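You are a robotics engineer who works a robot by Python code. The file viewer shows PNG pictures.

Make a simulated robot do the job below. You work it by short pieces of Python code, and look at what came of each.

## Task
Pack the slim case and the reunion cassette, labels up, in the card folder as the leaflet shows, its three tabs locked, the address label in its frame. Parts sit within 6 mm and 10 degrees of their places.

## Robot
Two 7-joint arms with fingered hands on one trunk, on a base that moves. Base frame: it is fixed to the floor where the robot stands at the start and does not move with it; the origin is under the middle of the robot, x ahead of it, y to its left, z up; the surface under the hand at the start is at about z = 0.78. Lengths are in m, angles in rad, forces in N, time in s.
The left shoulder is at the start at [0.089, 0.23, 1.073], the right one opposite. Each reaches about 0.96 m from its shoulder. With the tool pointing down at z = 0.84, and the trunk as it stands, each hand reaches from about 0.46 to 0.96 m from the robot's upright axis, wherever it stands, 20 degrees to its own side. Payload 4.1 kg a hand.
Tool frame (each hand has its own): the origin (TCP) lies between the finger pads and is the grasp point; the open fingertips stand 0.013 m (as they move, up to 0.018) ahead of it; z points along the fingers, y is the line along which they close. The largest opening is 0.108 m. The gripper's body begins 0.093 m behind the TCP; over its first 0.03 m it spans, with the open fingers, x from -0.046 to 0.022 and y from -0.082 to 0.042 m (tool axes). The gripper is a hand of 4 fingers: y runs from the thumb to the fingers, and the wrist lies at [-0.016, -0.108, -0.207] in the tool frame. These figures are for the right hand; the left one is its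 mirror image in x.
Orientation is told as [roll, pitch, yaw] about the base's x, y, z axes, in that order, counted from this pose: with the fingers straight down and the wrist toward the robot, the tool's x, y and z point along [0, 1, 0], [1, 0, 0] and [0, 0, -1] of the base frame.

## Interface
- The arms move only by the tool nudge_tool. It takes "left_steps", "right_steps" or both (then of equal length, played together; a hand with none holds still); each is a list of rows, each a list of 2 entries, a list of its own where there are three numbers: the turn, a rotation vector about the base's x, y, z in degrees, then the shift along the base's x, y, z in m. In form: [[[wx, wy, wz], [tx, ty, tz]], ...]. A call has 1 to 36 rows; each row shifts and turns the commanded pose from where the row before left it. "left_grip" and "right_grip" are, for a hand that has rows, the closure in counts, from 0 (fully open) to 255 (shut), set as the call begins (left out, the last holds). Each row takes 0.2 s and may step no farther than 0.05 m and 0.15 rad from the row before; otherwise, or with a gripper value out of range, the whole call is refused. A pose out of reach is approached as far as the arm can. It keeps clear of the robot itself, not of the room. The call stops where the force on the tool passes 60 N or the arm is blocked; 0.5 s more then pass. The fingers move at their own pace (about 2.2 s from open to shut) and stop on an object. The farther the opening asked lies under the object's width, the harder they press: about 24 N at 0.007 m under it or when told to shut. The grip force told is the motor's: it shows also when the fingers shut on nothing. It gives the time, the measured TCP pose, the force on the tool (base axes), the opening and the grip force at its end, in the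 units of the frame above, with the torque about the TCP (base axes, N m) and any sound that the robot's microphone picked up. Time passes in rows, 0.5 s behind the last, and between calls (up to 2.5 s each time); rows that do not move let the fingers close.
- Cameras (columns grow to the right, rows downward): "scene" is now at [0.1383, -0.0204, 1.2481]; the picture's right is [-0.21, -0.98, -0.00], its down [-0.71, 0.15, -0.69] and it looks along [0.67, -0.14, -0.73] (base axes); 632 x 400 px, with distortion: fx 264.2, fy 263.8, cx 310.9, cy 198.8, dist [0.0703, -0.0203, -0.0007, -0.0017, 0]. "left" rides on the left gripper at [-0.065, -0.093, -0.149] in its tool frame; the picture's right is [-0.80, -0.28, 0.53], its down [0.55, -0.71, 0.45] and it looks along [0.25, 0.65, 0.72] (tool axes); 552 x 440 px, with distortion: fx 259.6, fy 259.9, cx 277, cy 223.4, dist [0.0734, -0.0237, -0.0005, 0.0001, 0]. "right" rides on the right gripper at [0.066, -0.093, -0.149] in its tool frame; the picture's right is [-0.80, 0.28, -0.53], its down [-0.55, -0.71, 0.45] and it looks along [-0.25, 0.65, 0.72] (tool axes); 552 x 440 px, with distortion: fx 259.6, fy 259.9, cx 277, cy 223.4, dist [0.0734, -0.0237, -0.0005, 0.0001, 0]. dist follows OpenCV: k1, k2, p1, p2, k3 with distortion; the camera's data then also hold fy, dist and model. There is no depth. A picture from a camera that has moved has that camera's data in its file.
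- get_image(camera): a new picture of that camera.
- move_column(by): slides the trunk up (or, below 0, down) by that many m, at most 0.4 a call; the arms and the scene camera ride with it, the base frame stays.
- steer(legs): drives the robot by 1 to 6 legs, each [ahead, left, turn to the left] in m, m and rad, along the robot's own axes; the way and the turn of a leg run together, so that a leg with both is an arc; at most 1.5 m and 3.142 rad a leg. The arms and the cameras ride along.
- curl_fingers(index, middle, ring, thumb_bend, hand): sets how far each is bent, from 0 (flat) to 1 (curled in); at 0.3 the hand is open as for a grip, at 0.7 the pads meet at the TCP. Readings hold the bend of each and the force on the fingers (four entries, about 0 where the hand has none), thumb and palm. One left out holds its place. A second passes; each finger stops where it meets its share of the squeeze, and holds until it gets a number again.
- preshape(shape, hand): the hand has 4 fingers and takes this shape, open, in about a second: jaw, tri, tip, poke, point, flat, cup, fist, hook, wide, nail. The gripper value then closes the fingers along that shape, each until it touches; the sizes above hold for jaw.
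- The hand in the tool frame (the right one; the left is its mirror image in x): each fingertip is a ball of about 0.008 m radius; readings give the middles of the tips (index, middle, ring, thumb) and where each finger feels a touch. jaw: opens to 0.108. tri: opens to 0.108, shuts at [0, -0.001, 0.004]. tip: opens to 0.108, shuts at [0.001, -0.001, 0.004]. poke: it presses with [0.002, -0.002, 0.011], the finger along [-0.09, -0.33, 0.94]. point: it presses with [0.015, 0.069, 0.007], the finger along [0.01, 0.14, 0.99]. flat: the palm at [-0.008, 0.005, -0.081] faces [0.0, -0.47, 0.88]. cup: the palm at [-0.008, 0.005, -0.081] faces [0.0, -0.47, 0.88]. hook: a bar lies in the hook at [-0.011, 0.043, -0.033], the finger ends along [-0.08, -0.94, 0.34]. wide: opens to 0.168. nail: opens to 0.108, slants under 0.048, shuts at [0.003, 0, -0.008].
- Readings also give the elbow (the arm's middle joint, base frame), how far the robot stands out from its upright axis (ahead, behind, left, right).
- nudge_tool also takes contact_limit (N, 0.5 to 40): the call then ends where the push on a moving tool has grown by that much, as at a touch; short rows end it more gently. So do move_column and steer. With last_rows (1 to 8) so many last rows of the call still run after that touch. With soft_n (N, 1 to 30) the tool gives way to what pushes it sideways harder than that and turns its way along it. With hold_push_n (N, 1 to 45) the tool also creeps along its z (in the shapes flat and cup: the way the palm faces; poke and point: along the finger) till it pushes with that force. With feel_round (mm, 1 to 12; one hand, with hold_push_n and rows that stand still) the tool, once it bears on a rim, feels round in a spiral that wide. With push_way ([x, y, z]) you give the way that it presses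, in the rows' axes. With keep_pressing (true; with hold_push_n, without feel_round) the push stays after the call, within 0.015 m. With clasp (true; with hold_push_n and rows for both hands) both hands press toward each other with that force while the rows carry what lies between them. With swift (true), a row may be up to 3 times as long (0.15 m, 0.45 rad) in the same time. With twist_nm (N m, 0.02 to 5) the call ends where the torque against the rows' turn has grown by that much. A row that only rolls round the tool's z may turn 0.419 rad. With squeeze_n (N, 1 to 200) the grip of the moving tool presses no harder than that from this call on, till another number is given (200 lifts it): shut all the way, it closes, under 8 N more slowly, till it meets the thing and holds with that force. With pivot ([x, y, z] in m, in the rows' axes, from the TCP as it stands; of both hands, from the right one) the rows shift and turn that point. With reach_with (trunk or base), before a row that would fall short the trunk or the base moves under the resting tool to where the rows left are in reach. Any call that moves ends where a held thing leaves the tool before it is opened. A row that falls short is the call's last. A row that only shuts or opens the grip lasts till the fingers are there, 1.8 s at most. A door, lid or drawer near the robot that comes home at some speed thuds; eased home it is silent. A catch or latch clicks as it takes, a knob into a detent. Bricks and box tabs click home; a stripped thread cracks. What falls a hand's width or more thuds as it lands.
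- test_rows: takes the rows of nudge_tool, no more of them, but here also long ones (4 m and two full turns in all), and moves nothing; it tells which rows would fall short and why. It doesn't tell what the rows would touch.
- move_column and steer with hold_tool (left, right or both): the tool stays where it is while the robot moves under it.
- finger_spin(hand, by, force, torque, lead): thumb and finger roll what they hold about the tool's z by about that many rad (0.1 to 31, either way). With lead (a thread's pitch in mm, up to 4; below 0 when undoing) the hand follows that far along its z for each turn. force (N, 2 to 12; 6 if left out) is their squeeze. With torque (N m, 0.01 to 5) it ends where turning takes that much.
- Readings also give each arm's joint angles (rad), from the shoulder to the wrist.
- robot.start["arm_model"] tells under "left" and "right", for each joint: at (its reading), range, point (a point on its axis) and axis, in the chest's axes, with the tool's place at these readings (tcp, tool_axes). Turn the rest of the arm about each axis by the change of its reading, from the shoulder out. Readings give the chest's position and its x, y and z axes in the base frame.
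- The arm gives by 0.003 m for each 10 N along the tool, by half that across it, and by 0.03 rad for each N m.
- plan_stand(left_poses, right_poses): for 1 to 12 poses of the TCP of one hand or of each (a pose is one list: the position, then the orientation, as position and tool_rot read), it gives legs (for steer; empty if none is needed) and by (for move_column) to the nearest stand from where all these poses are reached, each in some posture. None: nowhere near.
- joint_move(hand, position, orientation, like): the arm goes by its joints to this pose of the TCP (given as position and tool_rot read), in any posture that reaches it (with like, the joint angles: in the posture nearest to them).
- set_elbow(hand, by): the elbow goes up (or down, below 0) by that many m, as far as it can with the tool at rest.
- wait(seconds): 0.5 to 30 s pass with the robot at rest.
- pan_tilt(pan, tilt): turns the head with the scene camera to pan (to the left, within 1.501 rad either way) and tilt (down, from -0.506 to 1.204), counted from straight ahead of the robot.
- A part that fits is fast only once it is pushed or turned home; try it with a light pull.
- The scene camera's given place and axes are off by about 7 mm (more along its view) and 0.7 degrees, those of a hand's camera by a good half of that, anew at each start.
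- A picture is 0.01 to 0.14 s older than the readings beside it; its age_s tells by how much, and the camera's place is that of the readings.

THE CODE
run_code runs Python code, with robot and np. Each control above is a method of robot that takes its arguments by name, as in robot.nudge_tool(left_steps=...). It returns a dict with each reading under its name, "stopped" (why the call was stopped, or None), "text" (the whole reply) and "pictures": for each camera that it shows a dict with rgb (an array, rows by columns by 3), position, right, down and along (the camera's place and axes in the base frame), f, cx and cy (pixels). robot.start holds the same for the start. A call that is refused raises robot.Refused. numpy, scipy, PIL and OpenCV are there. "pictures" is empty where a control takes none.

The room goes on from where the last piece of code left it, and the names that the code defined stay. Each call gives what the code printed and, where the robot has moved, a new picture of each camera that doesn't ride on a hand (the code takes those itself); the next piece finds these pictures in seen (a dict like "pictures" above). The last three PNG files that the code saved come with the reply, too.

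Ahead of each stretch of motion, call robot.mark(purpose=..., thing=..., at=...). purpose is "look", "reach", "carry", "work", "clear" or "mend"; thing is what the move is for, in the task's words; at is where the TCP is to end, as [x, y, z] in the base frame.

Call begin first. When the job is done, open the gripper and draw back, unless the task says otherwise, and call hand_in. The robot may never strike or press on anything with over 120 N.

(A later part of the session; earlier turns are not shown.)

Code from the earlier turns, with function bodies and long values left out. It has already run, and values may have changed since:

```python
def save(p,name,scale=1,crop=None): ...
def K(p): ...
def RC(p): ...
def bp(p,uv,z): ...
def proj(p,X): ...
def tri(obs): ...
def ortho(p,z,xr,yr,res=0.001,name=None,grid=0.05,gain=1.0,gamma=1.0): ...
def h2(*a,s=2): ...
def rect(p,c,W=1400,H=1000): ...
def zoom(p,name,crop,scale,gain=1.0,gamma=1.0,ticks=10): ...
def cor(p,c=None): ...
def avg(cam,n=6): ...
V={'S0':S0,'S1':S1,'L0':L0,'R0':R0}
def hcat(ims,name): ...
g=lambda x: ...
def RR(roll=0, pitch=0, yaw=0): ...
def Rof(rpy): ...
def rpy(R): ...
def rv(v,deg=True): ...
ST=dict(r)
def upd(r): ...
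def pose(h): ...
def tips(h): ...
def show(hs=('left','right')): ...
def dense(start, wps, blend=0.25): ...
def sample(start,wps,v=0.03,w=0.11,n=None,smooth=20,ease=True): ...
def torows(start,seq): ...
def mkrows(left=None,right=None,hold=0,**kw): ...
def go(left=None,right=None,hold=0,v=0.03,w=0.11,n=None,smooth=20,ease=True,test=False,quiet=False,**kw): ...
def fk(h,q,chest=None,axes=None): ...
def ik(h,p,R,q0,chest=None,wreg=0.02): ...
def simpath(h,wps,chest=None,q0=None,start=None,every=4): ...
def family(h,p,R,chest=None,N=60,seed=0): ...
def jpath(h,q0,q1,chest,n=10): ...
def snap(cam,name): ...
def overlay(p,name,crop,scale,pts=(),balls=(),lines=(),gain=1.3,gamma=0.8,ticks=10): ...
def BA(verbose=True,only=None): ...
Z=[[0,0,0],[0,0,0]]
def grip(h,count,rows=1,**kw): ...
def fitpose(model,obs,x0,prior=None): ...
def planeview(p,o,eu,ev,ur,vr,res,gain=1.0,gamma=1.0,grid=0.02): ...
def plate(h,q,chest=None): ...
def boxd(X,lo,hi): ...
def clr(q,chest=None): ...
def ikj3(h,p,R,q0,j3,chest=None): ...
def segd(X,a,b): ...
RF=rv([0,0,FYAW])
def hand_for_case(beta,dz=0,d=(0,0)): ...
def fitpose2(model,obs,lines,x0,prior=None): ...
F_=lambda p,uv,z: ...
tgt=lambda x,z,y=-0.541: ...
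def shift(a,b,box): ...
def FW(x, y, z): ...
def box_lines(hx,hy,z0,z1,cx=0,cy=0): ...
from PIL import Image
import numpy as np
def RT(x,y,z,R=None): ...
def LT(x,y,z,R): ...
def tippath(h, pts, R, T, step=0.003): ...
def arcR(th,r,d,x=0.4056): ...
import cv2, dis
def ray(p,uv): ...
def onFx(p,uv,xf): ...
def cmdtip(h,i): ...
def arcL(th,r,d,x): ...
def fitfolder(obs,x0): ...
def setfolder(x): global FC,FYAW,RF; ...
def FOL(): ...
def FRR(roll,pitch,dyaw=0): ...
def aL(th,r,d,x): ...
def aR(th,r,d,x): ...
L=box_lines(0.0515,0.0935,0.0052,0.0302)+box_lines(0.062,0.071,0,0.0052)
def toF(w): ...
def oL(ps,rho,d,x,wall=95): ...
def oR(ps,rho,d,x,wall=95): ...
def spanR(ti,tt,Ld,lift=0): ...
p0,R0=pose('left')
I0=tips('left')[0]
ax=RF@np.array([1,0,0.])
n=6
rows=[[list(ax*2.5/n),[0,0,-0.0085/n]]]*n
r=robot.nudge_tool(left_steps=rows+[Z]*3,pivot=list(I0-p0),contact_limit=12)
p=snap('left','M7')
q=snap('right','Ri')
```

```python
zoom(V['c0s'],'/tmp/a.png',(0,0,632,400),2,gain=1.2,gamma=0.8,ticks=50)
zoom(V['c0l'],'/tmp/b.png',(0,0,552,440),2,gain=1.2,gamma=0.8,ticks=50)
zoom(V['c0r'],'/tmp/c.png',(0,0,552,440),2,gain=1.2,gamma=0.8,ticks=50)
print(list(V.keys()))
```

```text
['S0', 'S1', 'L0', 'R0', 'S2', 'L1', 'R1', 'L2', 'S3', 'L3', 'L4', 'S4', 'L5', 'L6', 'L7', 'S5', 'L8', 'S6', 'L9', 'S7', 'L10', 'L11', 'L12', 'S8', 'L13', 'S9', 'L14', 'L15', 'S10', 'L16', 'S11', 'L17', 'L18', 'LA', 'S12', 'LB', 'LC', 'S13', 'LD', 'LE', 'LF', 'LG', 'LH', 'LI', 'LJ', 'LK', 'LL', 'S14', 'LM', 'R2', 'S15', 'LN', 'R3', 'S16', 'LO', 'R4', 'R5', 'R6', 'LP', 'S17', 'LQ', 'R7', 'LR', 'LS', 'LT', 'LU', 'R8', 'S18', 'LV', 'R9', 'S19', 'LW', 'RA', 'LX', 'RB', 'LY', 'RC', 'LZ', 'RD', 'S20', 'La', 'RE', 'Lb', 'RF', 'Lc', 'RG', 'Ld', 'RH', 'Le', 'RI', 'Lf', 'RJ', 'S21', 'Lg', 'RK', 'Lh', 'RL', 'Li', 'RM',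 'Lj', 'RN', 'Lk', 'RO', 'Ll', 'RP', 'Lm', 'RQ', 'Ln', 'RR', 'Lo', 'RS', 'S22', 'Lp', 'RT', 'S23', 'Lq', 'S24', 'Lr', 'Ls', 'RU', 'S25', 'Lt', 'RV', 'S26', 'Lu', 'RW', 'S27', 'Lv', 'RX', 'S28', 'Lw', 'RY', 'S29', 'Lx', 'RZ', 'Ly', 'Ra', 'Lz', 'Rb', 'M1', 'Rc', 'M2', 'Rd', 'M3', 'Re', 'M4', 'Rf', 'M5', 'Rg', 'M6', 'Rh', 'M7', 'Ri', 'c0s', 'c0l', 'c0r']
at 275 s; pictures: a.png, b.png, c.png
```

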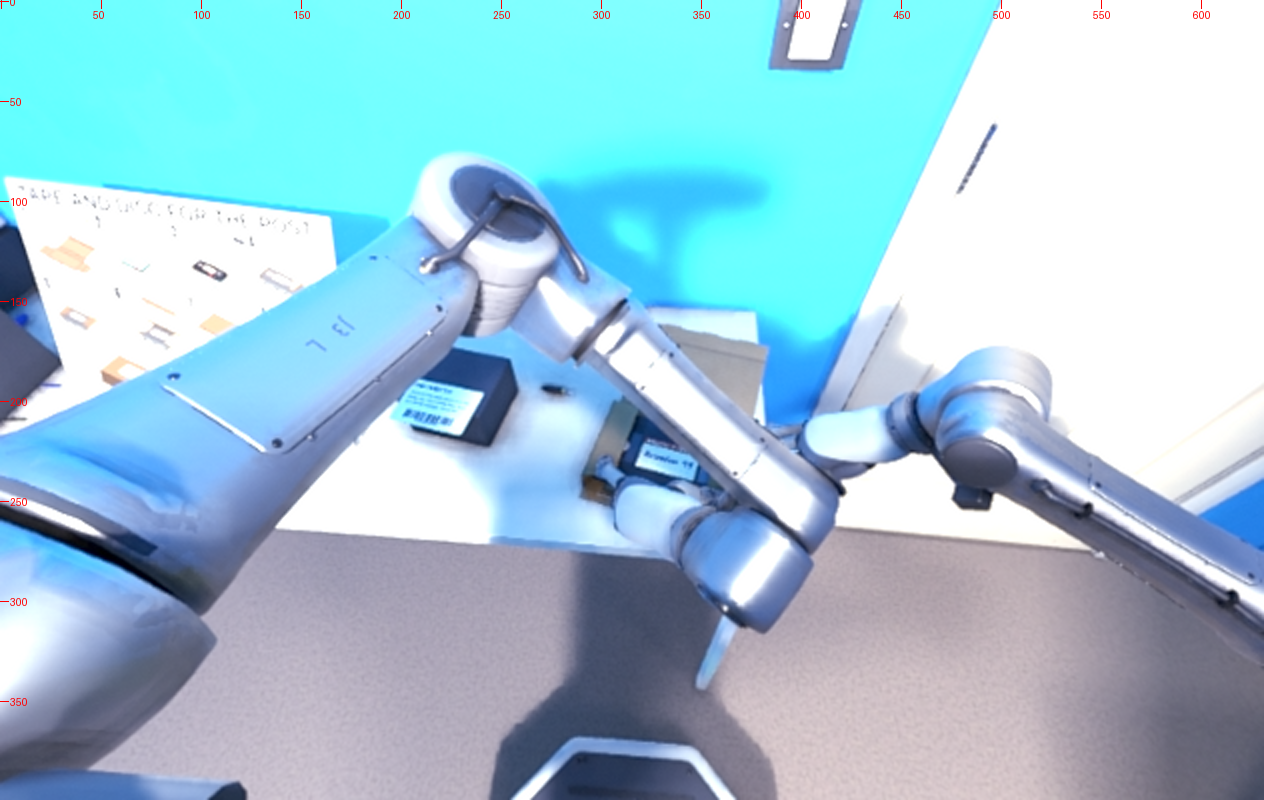

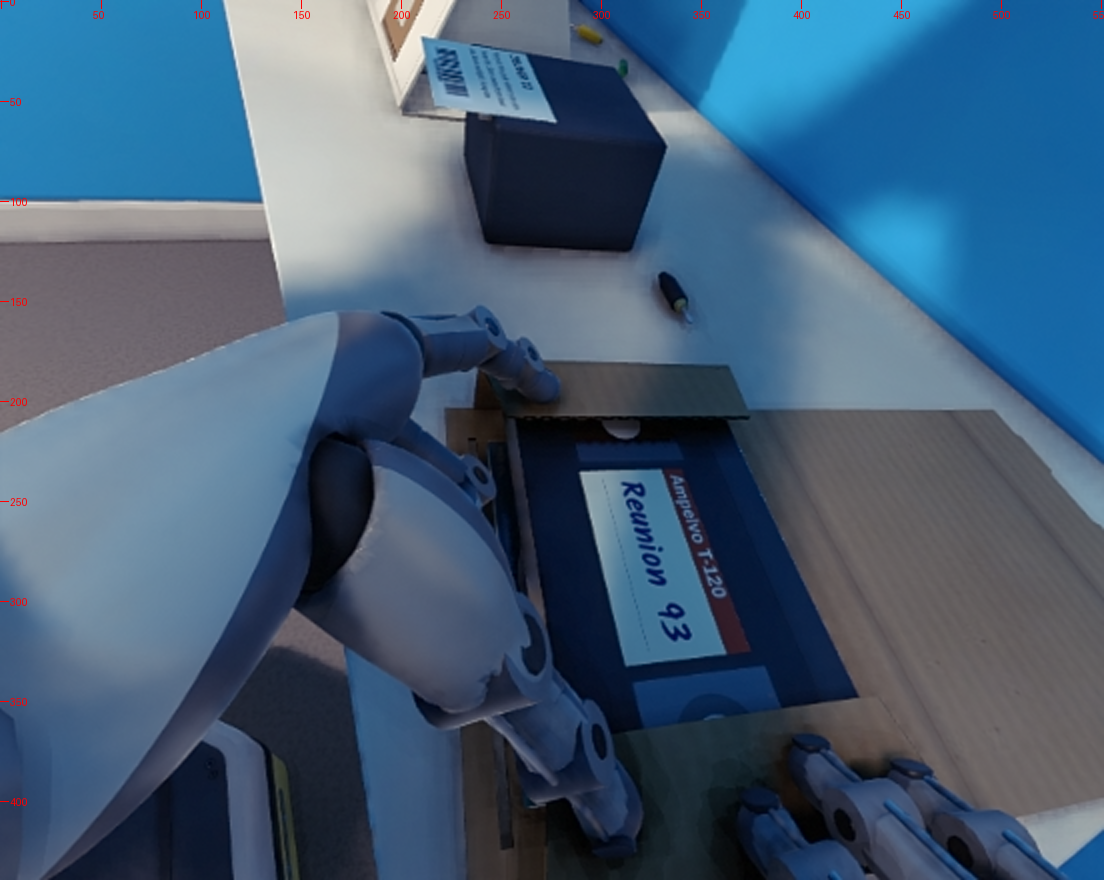

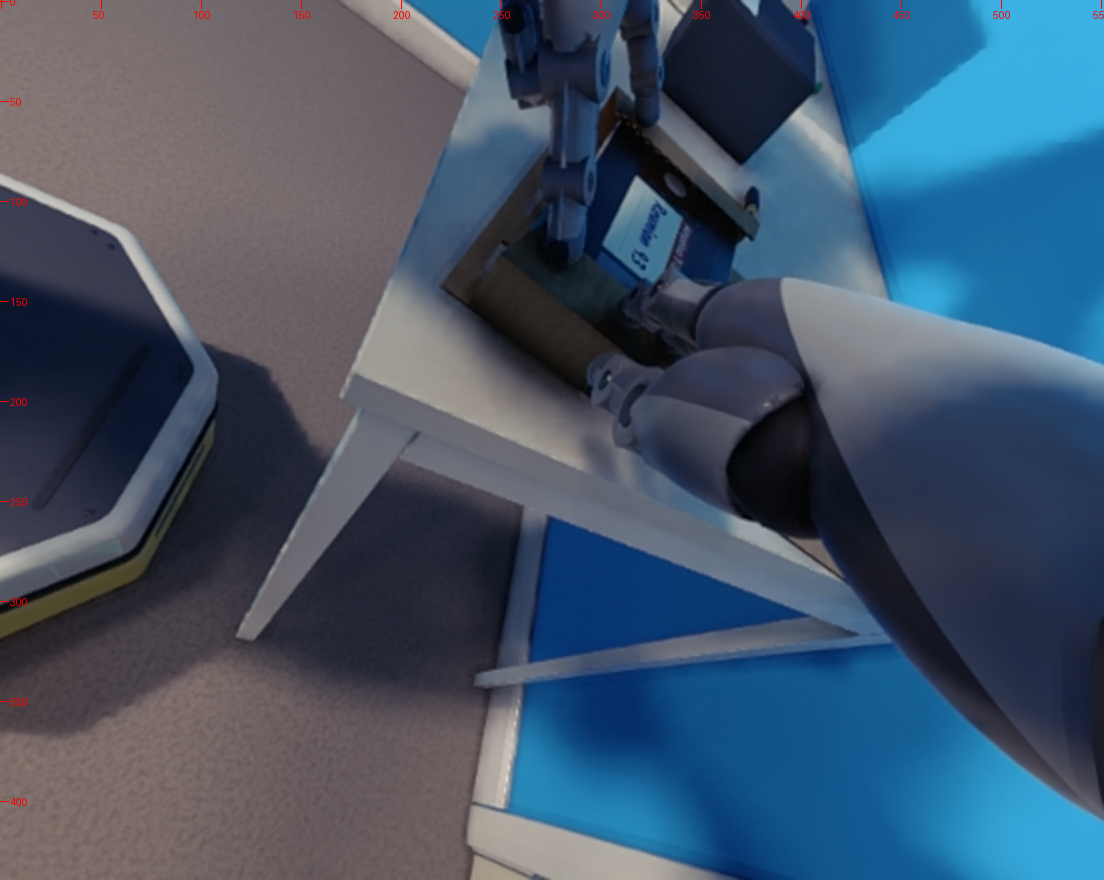

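```python
ks=['S0','S1','L0','R0','S2','L1','R1','L2','S3','L3','L4','S4']
ims=[cv2.resize(np.clip(V[k]['rgb'],0,255).astype(np.uint8),(400,300)) for k in ks]
M=np.vstack([np.hstack(ims[i*4:(i+1)*4]) for i in range(3)])
Image.fromarray(M).save('/tmp/a.png')
```

```text
at 275 s; pictures: a.png
```

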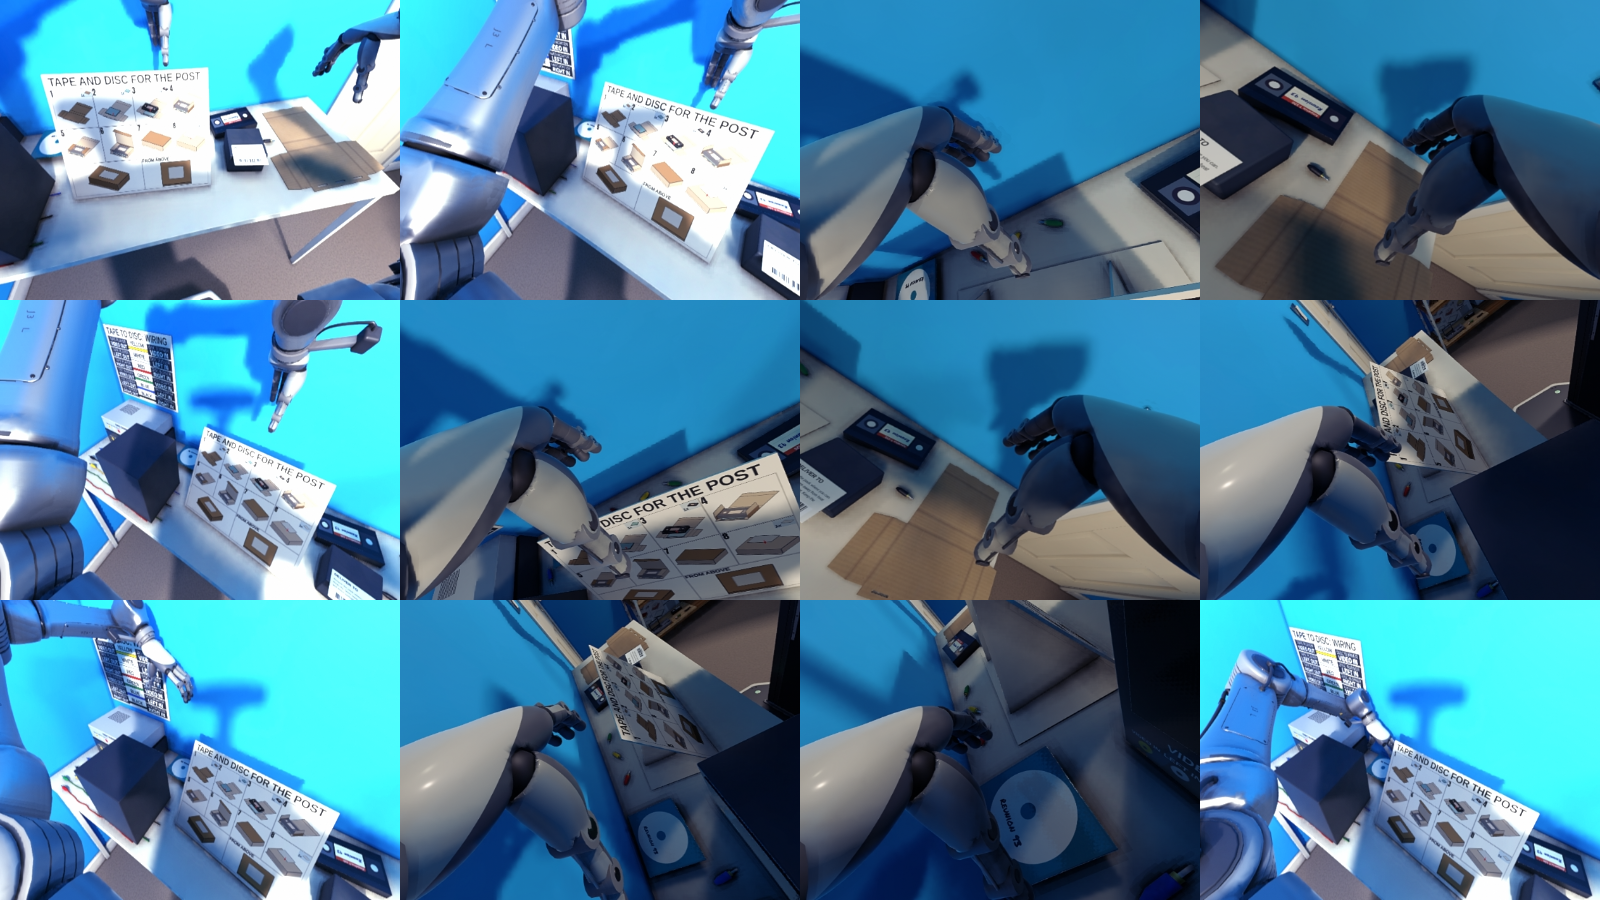

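```python
zoom(V['L1'],'/tmp/a.png',(220,220,552,440),4,gain=1.4,gamma=0.8,ticks=0)
zoom(V['S1'],'/tmp/b.png',(280,110,600,350),4,gain=0.9,gamma=1.6,ticks=0)
ks=list(V.keys())
ks=[k for k in ks if k[0] in 'LM'][5:]
ims=[cv2.putText(cv2.resize(np.clip(V[k]['rgb']*1.5,0,255).astype(np.uint8),(200,160)),k,(2,15),0,0.5,(255,255,0),1) for k in ks]
while len(ims)%10: ims.append(ims[-1]*0)
M=np.vstack([np.hstack(ims[i*10:(i+1)*10]) for i in range(len(ims)//10)])
Image.fromarray(M).save('/tmp/c.png')
```

```text
at 275 s; pictures: a.png, b.png, c.png
```

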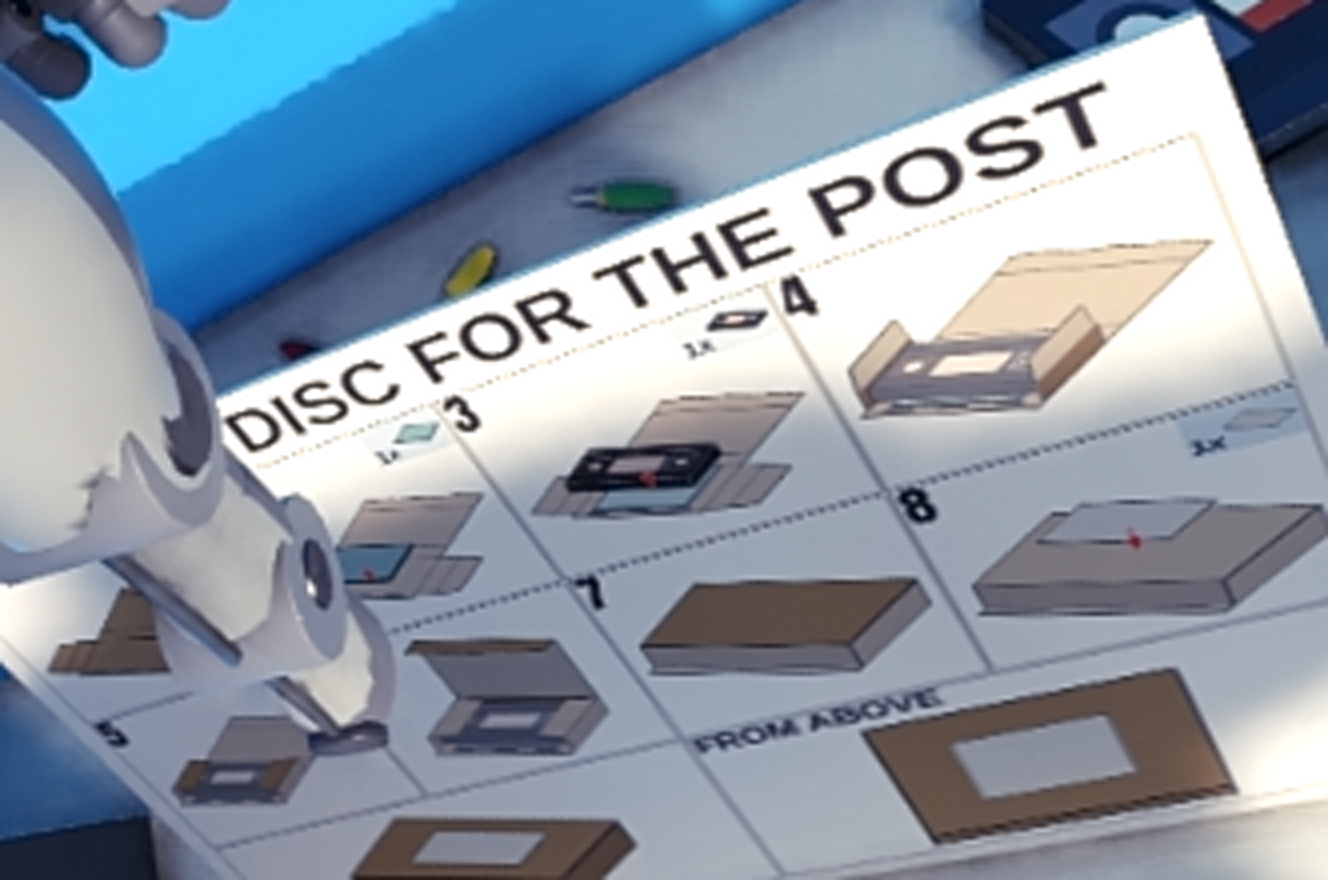

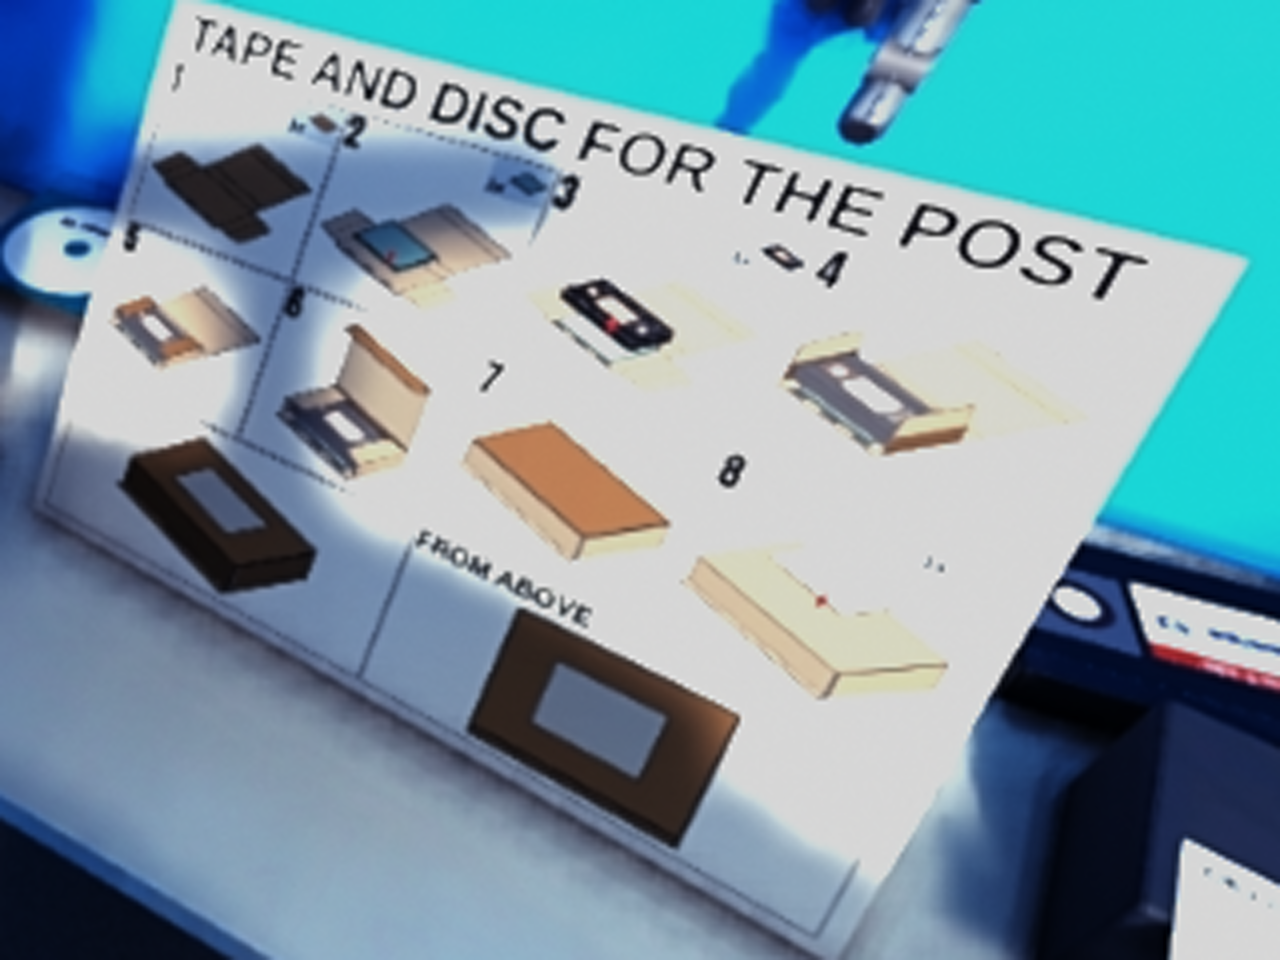

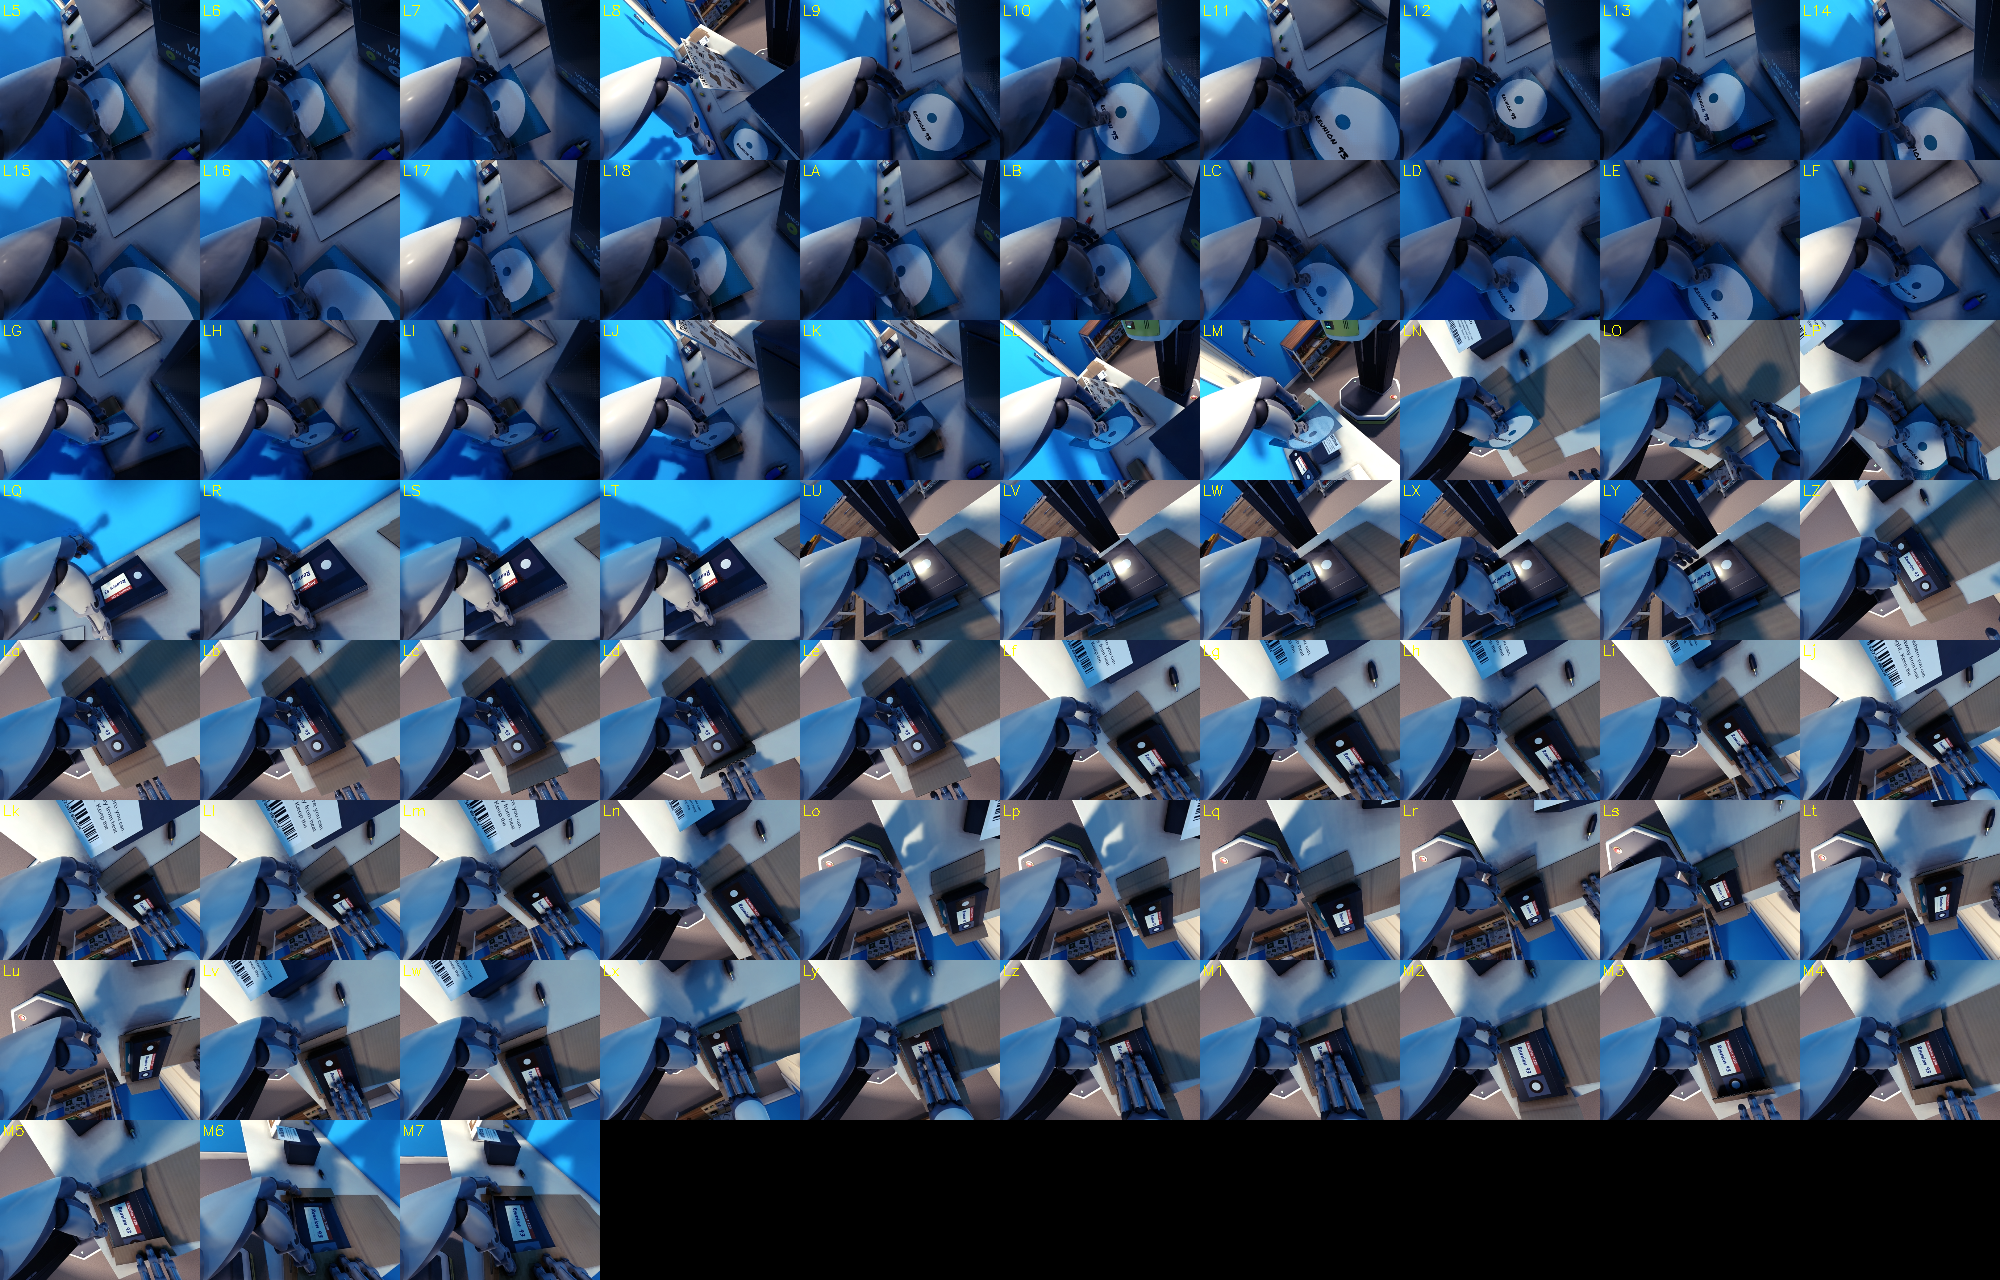

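```python
print(np.round([toF(t) for t in tips('right')],4)); print(np.round([toF(t) for t in tips('left')],4))
print('cmd tip',np.round(cmdtip('right',1),4),np.round(cmdtip('left',3),4),np.round(cmdtip('left',0),4))
print(ST['right_fingertips'])
for x in (0.225,0.237,0.25,0.26,0.273): print(x,np.round(FW(x,-0.098,0),4))
Rl=FRR(0,-10)
wp=[RT(*FW(0.03,-0.085,0.065),FRR(0,0)),RT(*FW(0.17,-0.135,0.06),FRR(0,-7)),RT(*FW(0.25,-0.125,0.015),Rl)]
simpath('right',wp)
go(right=wp,test=True)
```

```text
[[-0.0056 -0.0858  0.0446]
 [ 0.0186 -0.0744  0.0389]
 [ 0.0429 -0.0843  0.045 ]
 [-0.0065 -0.1351  0.0521]]
[[-0.0434  0.0712  0.0445]
 [-0.0963 -0.0123  0.0733]
 [-0.1109 -0.0177  0.0683]
 [-0.0447 -0.0731  0.0399]]
cmd tip [ 0.407 -0.642  0.813] [ 0.346 -0.622  0.822] [ 0.386 -0.484  0.826]
[[0.0136, 0.1034, -0.0259], [-0.0106, 0.1151, -0.0208], [-0.0349, 0.1048, -0.0261], [0.0146, 0.0537, -0.0303]]
0.225 [ 0.5982 -0.7193  0.7817]
0.237 [ 0.6097 -0.7225  0.7817]
0.25 [ 0.6222 -0.7261  0.7817]
0.26 [ 0.6319 -0.7288  0.7817]
0.273 [ 0.6444 -0.7323  0.7817]
0 [ 0.367 -0.754  0.816] err 0.000 q [ 0.32  0.98 -0.57  2.23  1.23 -1.18 -0.37] elbow [ 0.089 -1.071  0.995] wrist [ 0.354 -0.855  1.027]
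4 [ 0.451 -0.816  0.813] err 0.000 q [ 0.4   0.97 -0.46  1.89  1.52 -1.15 -0.73] elbow [ 0.113 -1.067  1.006] wrist [ 0.433 -0.94   1.011]
8 [ 0.548 -0.851  0.771] err 0.000 q [ 0.59  0.81 -0.45  1.34  1.65 -1.22 -1.11] elbow [ 0.185 -1.015  0.997] wrist [ 0.526 -0.99   0.959]
10 [ 0.574 -0.855  0.756] err 0.000 q [ 0.66  0.74 -0.46  1.15  1.67 -1.24 -1.22] elbow [ 0.211 -0.991  0.998] wrist [ 0.55  -0.996  0.94 ]
11 rows: every row is in reach
right fingertips at the last pose, as now bent (base frame): [[0.588, -0.757, 0.792], [0.615, -0.752, 0.788], [0.635, -0.769, 0.791], [0.574, -0.806, 0.788]]
at 275 s; pictures: scene
```

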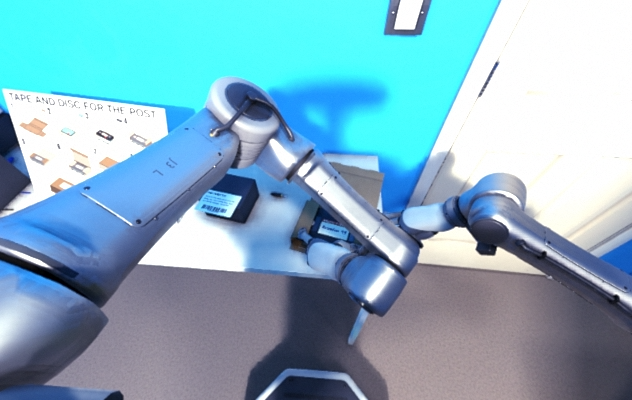

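```python
robot.mark(purpose="clear",thing="right flap (left hand keeps both flaps down)",at=[0.365,-0.752,0.825])
rr=[[[0,0,0],[-0.0002,0.0003,0.0015]]]*5+[[[0,0,0],[0,0,0.002]],[[0,0,0],[0,0,0.004]],[[0,0,0],[0,-0.001,0.006]],[[0,0,0],[0,-0.001,0.006]]]
lr=[[[0,0,0],[0,0,-0.001]]]*3+[Z]*6
upd(robot.nudge_tool(left_steps=lr,right_steps=rr)); show()
print(np.round([toF(t) for t in tips('left')],4))
b=snap('left','c1l'); c=snap('right','c1r')
zoom(b,'/tmp/b.png',(180,140,552,440),3,gain=1.4,gamma=0.8,ticks=50)
zoom(c,'/tmp/c.png',(180,0,460,240),4,gain=1.4,gamma=0.8,ticks=50)
```

```text
t 277.5 stopped None base [-0.1064, -0.5288, -0.007] chest [-0.1037, -0.5306, 1.1971]
left pos [0.3639, -0.5573, 0.8177] rpy [-43.5   8.1  80.7] F [-0.8, -0.1, 6.9] M [-0.22, 0.04, 0.07] w 0.1308 gf 3.6 fingers
   elbow [0.3532, -0.3989, 1.1608] q [1.531, 0.093, -1.85, 1.794, -2.18, 1.829, 0.719] ff [2.0, 0.0, 0.0, 0.0, 5.0, 0.0]
   tips [[0.3883, -0.4845, 0.8283], [0.3133, -0.5506, 0.8554], [0.2978, -0.5518, 0.8504], [0.3454, -0.6237, 0.8235]]
right pos [0.3626, -0.7543, 0.8293] rpy [ 0.   5.5 74. ] F [-0.6, -1.0, 0.6] M [0.01, 0.0, 0.01] w 0.1038 gf 0.1 flat
   elbow [0.1019, -1.0706, 1.0036] q [0.368, 0.991, -0.583, 2.279, 1.206, -1.251, -0.281] ff [0.0, 0.0, 0.0, 0.0, 0.1, 0.0]
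   tips [[0.3786, -0.6492, 0.8452], [0.4054, -0.6472, 0.8382], [0.4256, -0.6613, 0.8452], [0.3641, -0.6961, 0.8543]]
  >> left_touch: [[-0.0196, 0.0782, -0.0008], -, -, [0.0126, -0.0679, 0.0022]]
  >> left joints allow a turn about the tool's z of: [1.222, -4.363]
  >> right joints allow a turn about the tool's z of: [0.873, -2.793]
[[-0.0407  0.0709  0.0466]
 [-0.095  -0.013   0.0737]
 [-0.1096 -0.0184  0.0687]
 [-0.0443 -0.0747  0.0418]]
at 277 s; pictures: scene, b.png, c.png
```

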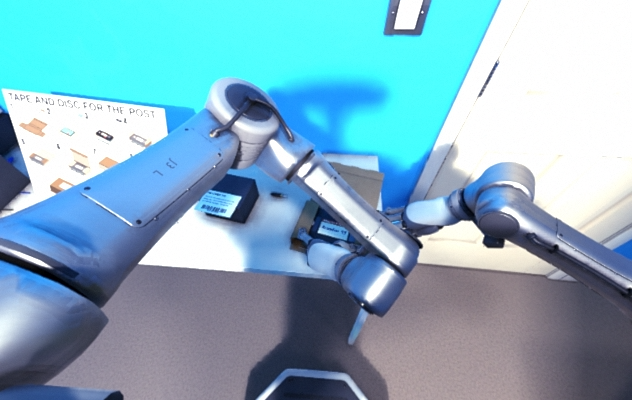

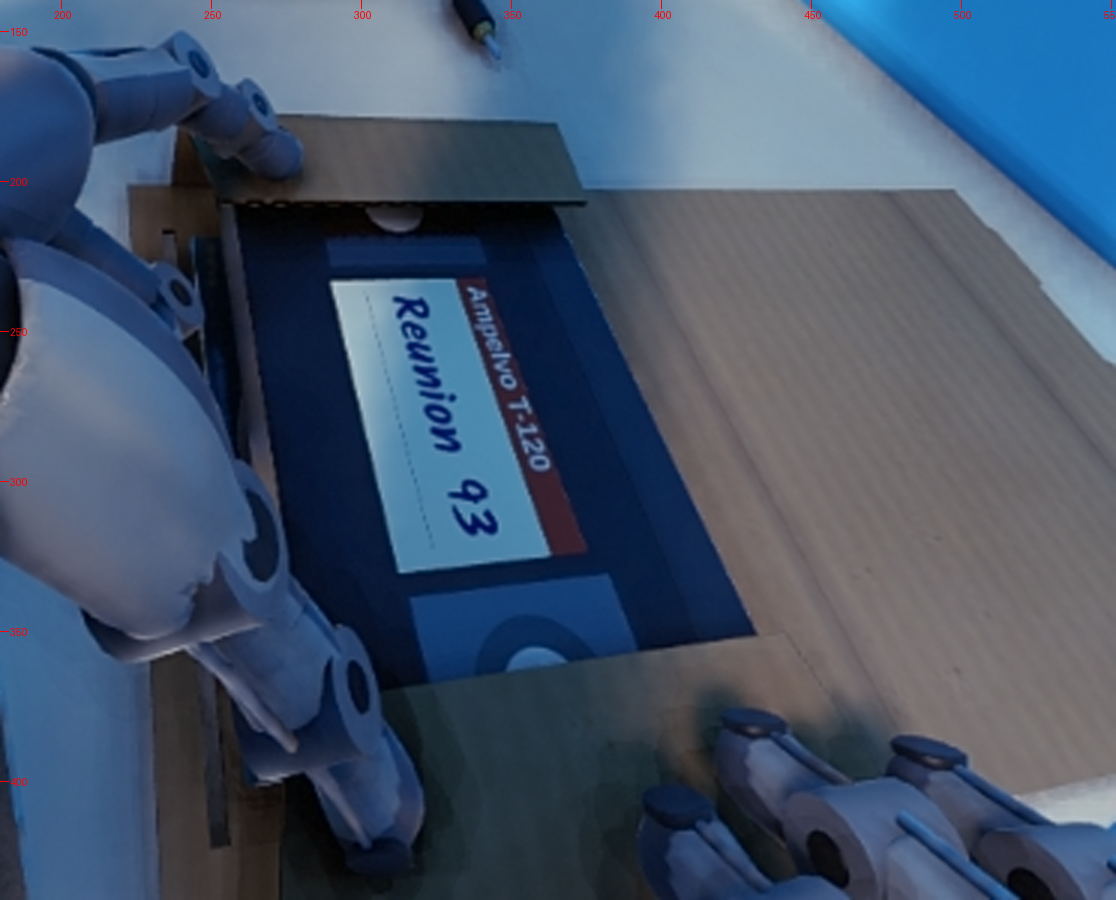

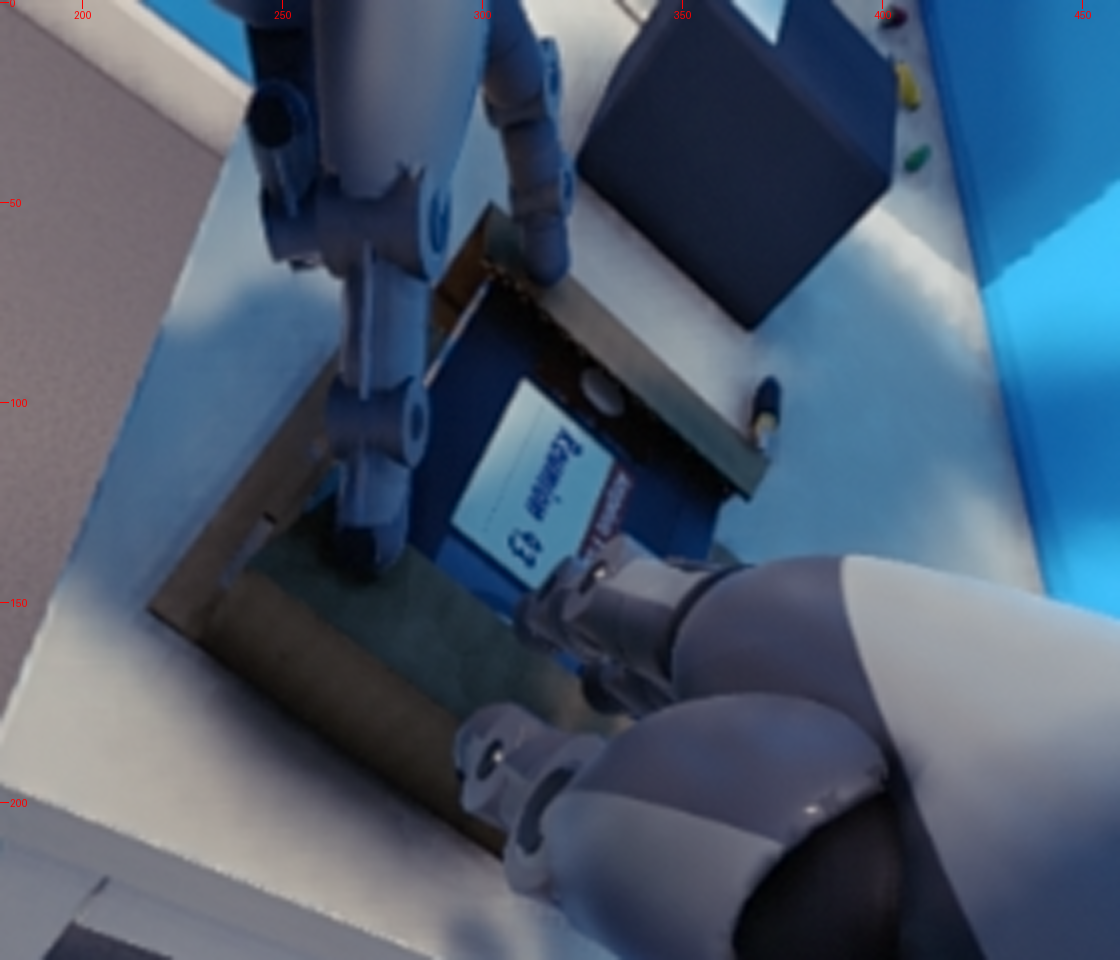

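```python
Rl=FRR(0,-10)
wp=[RT(*FW(0.06,-0.105,0.07),FRR(0,1)),RT(*FW(0.18,-0.135,0.05),FRR(0,-7)),RT(*FW(0.25,-0.125,0.008),Rl)]
robot.mark(purpose="reach",thing="lid of the card folder",at=wp[-1][0].round(3).tolist())
rows=mkrows(right=wp)
rows['left_steps']=[Z]*len(rows['right_steps'])
upd(robot.nudge_tool(**rows,squeeze_n=200)); show()
print(np.round([toF(t) for t in tips('left')],4),ST['left_bend'] if 'left_bend' in ST else [k for k in ST if 'bend' in k])
b=snap('left','c2l'); c=snap('right','c2r'); a=snap('scene','c2s')
lid=[[FW(0.066,-0.098,0),FW(0.273,-0.098,0),FW(0.273,0.098,0),FW(0.066,0.098,0)],[FW(0.237,-0.098,0),FW(0.237,0.098,0)],[FW(0.103,-0.098,0),FW(0.103,0.098,0)],[[0.47,-0.7025,0.78],[0.59,-0.7065,0.78],[0.64,-0.709,0.78]]]
overlay(b,'/tmp/b.png',(180,140,552,440),3,lines=lid+FOL(),ticks=50)
overlay(c,'/tmp/c.png',(100,0,460,300),3.5,lines=lid+FOL(),ticks=50)
```

```text
t 280.8 stopped None base [-0.1063, -0.5287, -0.007] chest [-0.1035, -0.5324, 1.1952]
left pos [0.3641, -0.5572, 0.8176] rpy [-43.5   8.1  80.6] F [-0.5, -0.9, 7.9] M [-0.18, 0.05, 0.04] w 0.1312 gf 3.6 fingers
   elbow [0.3534, -0.396, 1.1631] q [1.531, 0.094, -1.848, 1.798, -2.182, 1.831, 0.721] ff [1.8, 0.1, 0.0, 0.1, 5.1, 0.0]
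   tips [[0.3878, -0.4836, 0.8297], [0.3135, -0.5504, 0.8553], [0.298, -0.5516, 0.8503], [0.3454, -0.6236, 0.8234]]
right pos [0.5735, -0.8516, 0.7463] rpy [  0.2 -10.   74.3] F [0.0, -0.2, -0.7] M [0.03, 0.02, 0.02] w 0.1038 gf 0.1 flat
   elbow [0.2095, -0.989, 0.9975] q [0.654, 0.742, -0.468, 1.166, 1.665, -1.232, -1.215] ff [0.0, 0.0, 0.0, 0.0, 0.0, 0.1]
   tips [[0.5869, -0.7542, 0.7897], [0.6152, -0.7492, 0.7872], [0.634, -0.7661, 0.79], [0.5725, -0.8018, 0.7855]]
  >> left_touch: [[-0.0198, 0.0769, -0.0022], -, -, [0.0128, -0.0681, 0.0029]]
  >> left joints allow a turn about the tool's z of: [1.222, -4.363]
  >> right joints allow a turn about the tool's z of: [4.014, -0.698]
[[-0.0414  0.0717  0.048 ]
 [-0.0948 -0.0128  0.0736]
 [-0.1095 -0.0182  0.0686]
 [-0.0442 -0.0746  0.0417]] [0.24, 1.0, 1.0, 0.03]
at 281 s; pictures: scene, b.png, c.png
```

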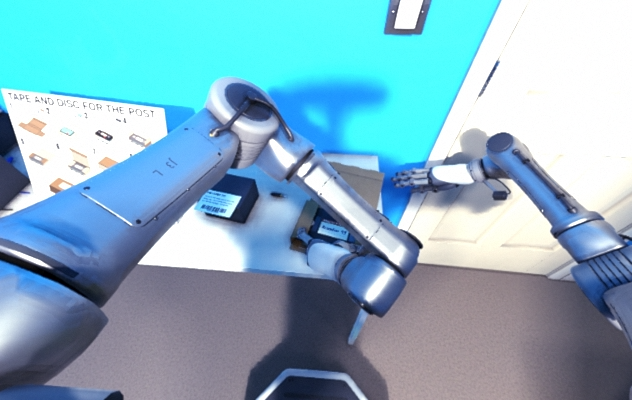

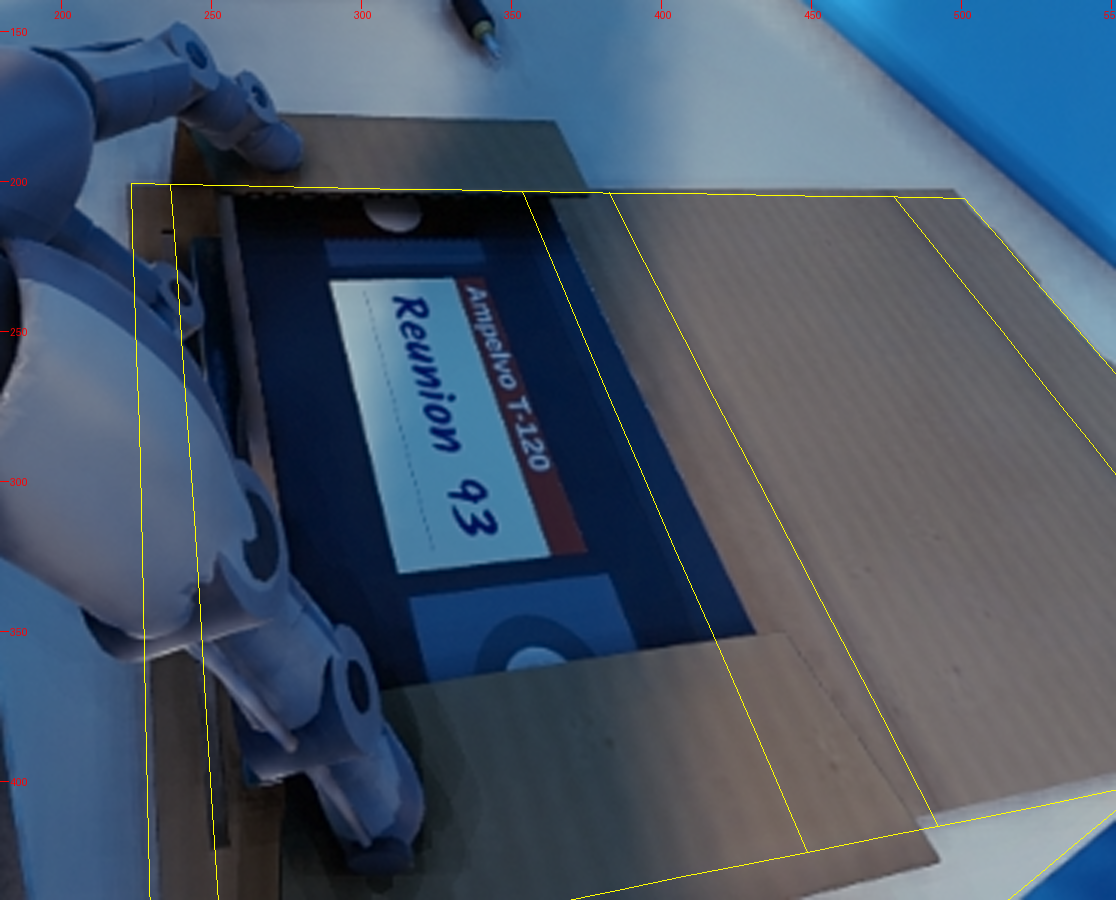

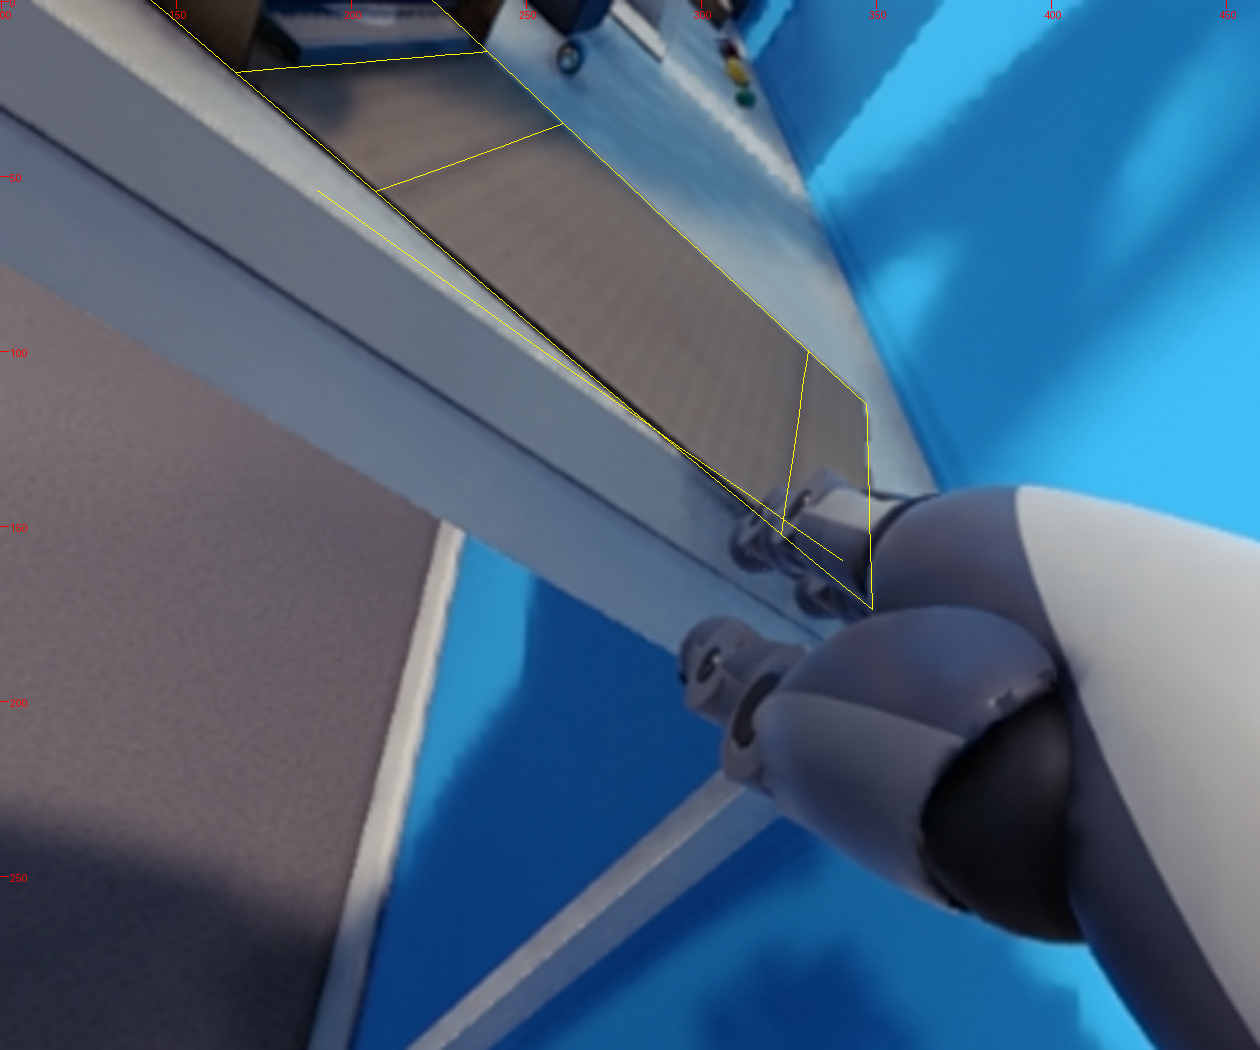

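```python
print(ST['left_fingertips'])
robot.mark(purpose="work",thing="left flap of the card folder (hold it down)",at=[0.364,-0.557,0.818])
upd(robot.curl_fingers(index=0.29,hand='left')); show('left')
print(np.round([toF(t) for t in tips('left')],4),ST['left_bend'],ST['left_fingertips'])
b=snap('left','c3l')
overlay(b,'/tmp/b.png',(180,140,552,440),3,ticks=50)
```

```text
[[-0.0239, 0.074, -0.0086], [0.0115, -0.0068, -0.062], [0.0262, -0.0098, -0.0685], [0.0082, -0.0687, -0.0024]]
t 281.7 stopped None base [-0.1063, -0.5288, -0.007] chest [-0.1035, -0.5325, 1.1952]
left pos [0.3644, -0.5575, 0.818] rpy [-43.6   7.8  80.5] F [0.6, -0.2, 8.4] M [-0.06, -0.01, -0.07] w 0.1291 gf 3.6 fingers
   elbow [0.3517, -0.3955, 1.1597] q [1.534, 0.093, -1.85, 1.798, -2.182, 1.831, 0.717] ff [3.4, 0.0, 0.0, 0.0, 4.6, 0.0]
   tips [[0.3869, -0.4865, 0.8244], [0.3137, -0.5507, 0.8555], [0.2982, -0.5519, 0.8506], [0.3456, -0.6239, 0.8235]]
  >> left_mean force: [0.21, -0.79, 8.26]
  >> left_touch: [[-0.0154, 0.0788, 0.0011], -, -, [0.0127, -0.0681, 0.0029]]
  >> right_mean force: [0.03, 0.1, -0.4]
[[-0.0415  0.0687  0.0427]
 [-0.0945 -0.013   0.0738]
 [-0.1092 -0.0184  0.0689]
 [-0.044  -0.0748  0.0418]] [0.25, 1.0, 1.0, 0.05] [[-0.0189, 0.0722, -0.0046], [0.0115, -0.0068, -0.062], [0.0262, -0.0098, -0.0685], [0.0082, -0.0687, -0.0024]]
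at 282 s; pictures: scene, b.png
```

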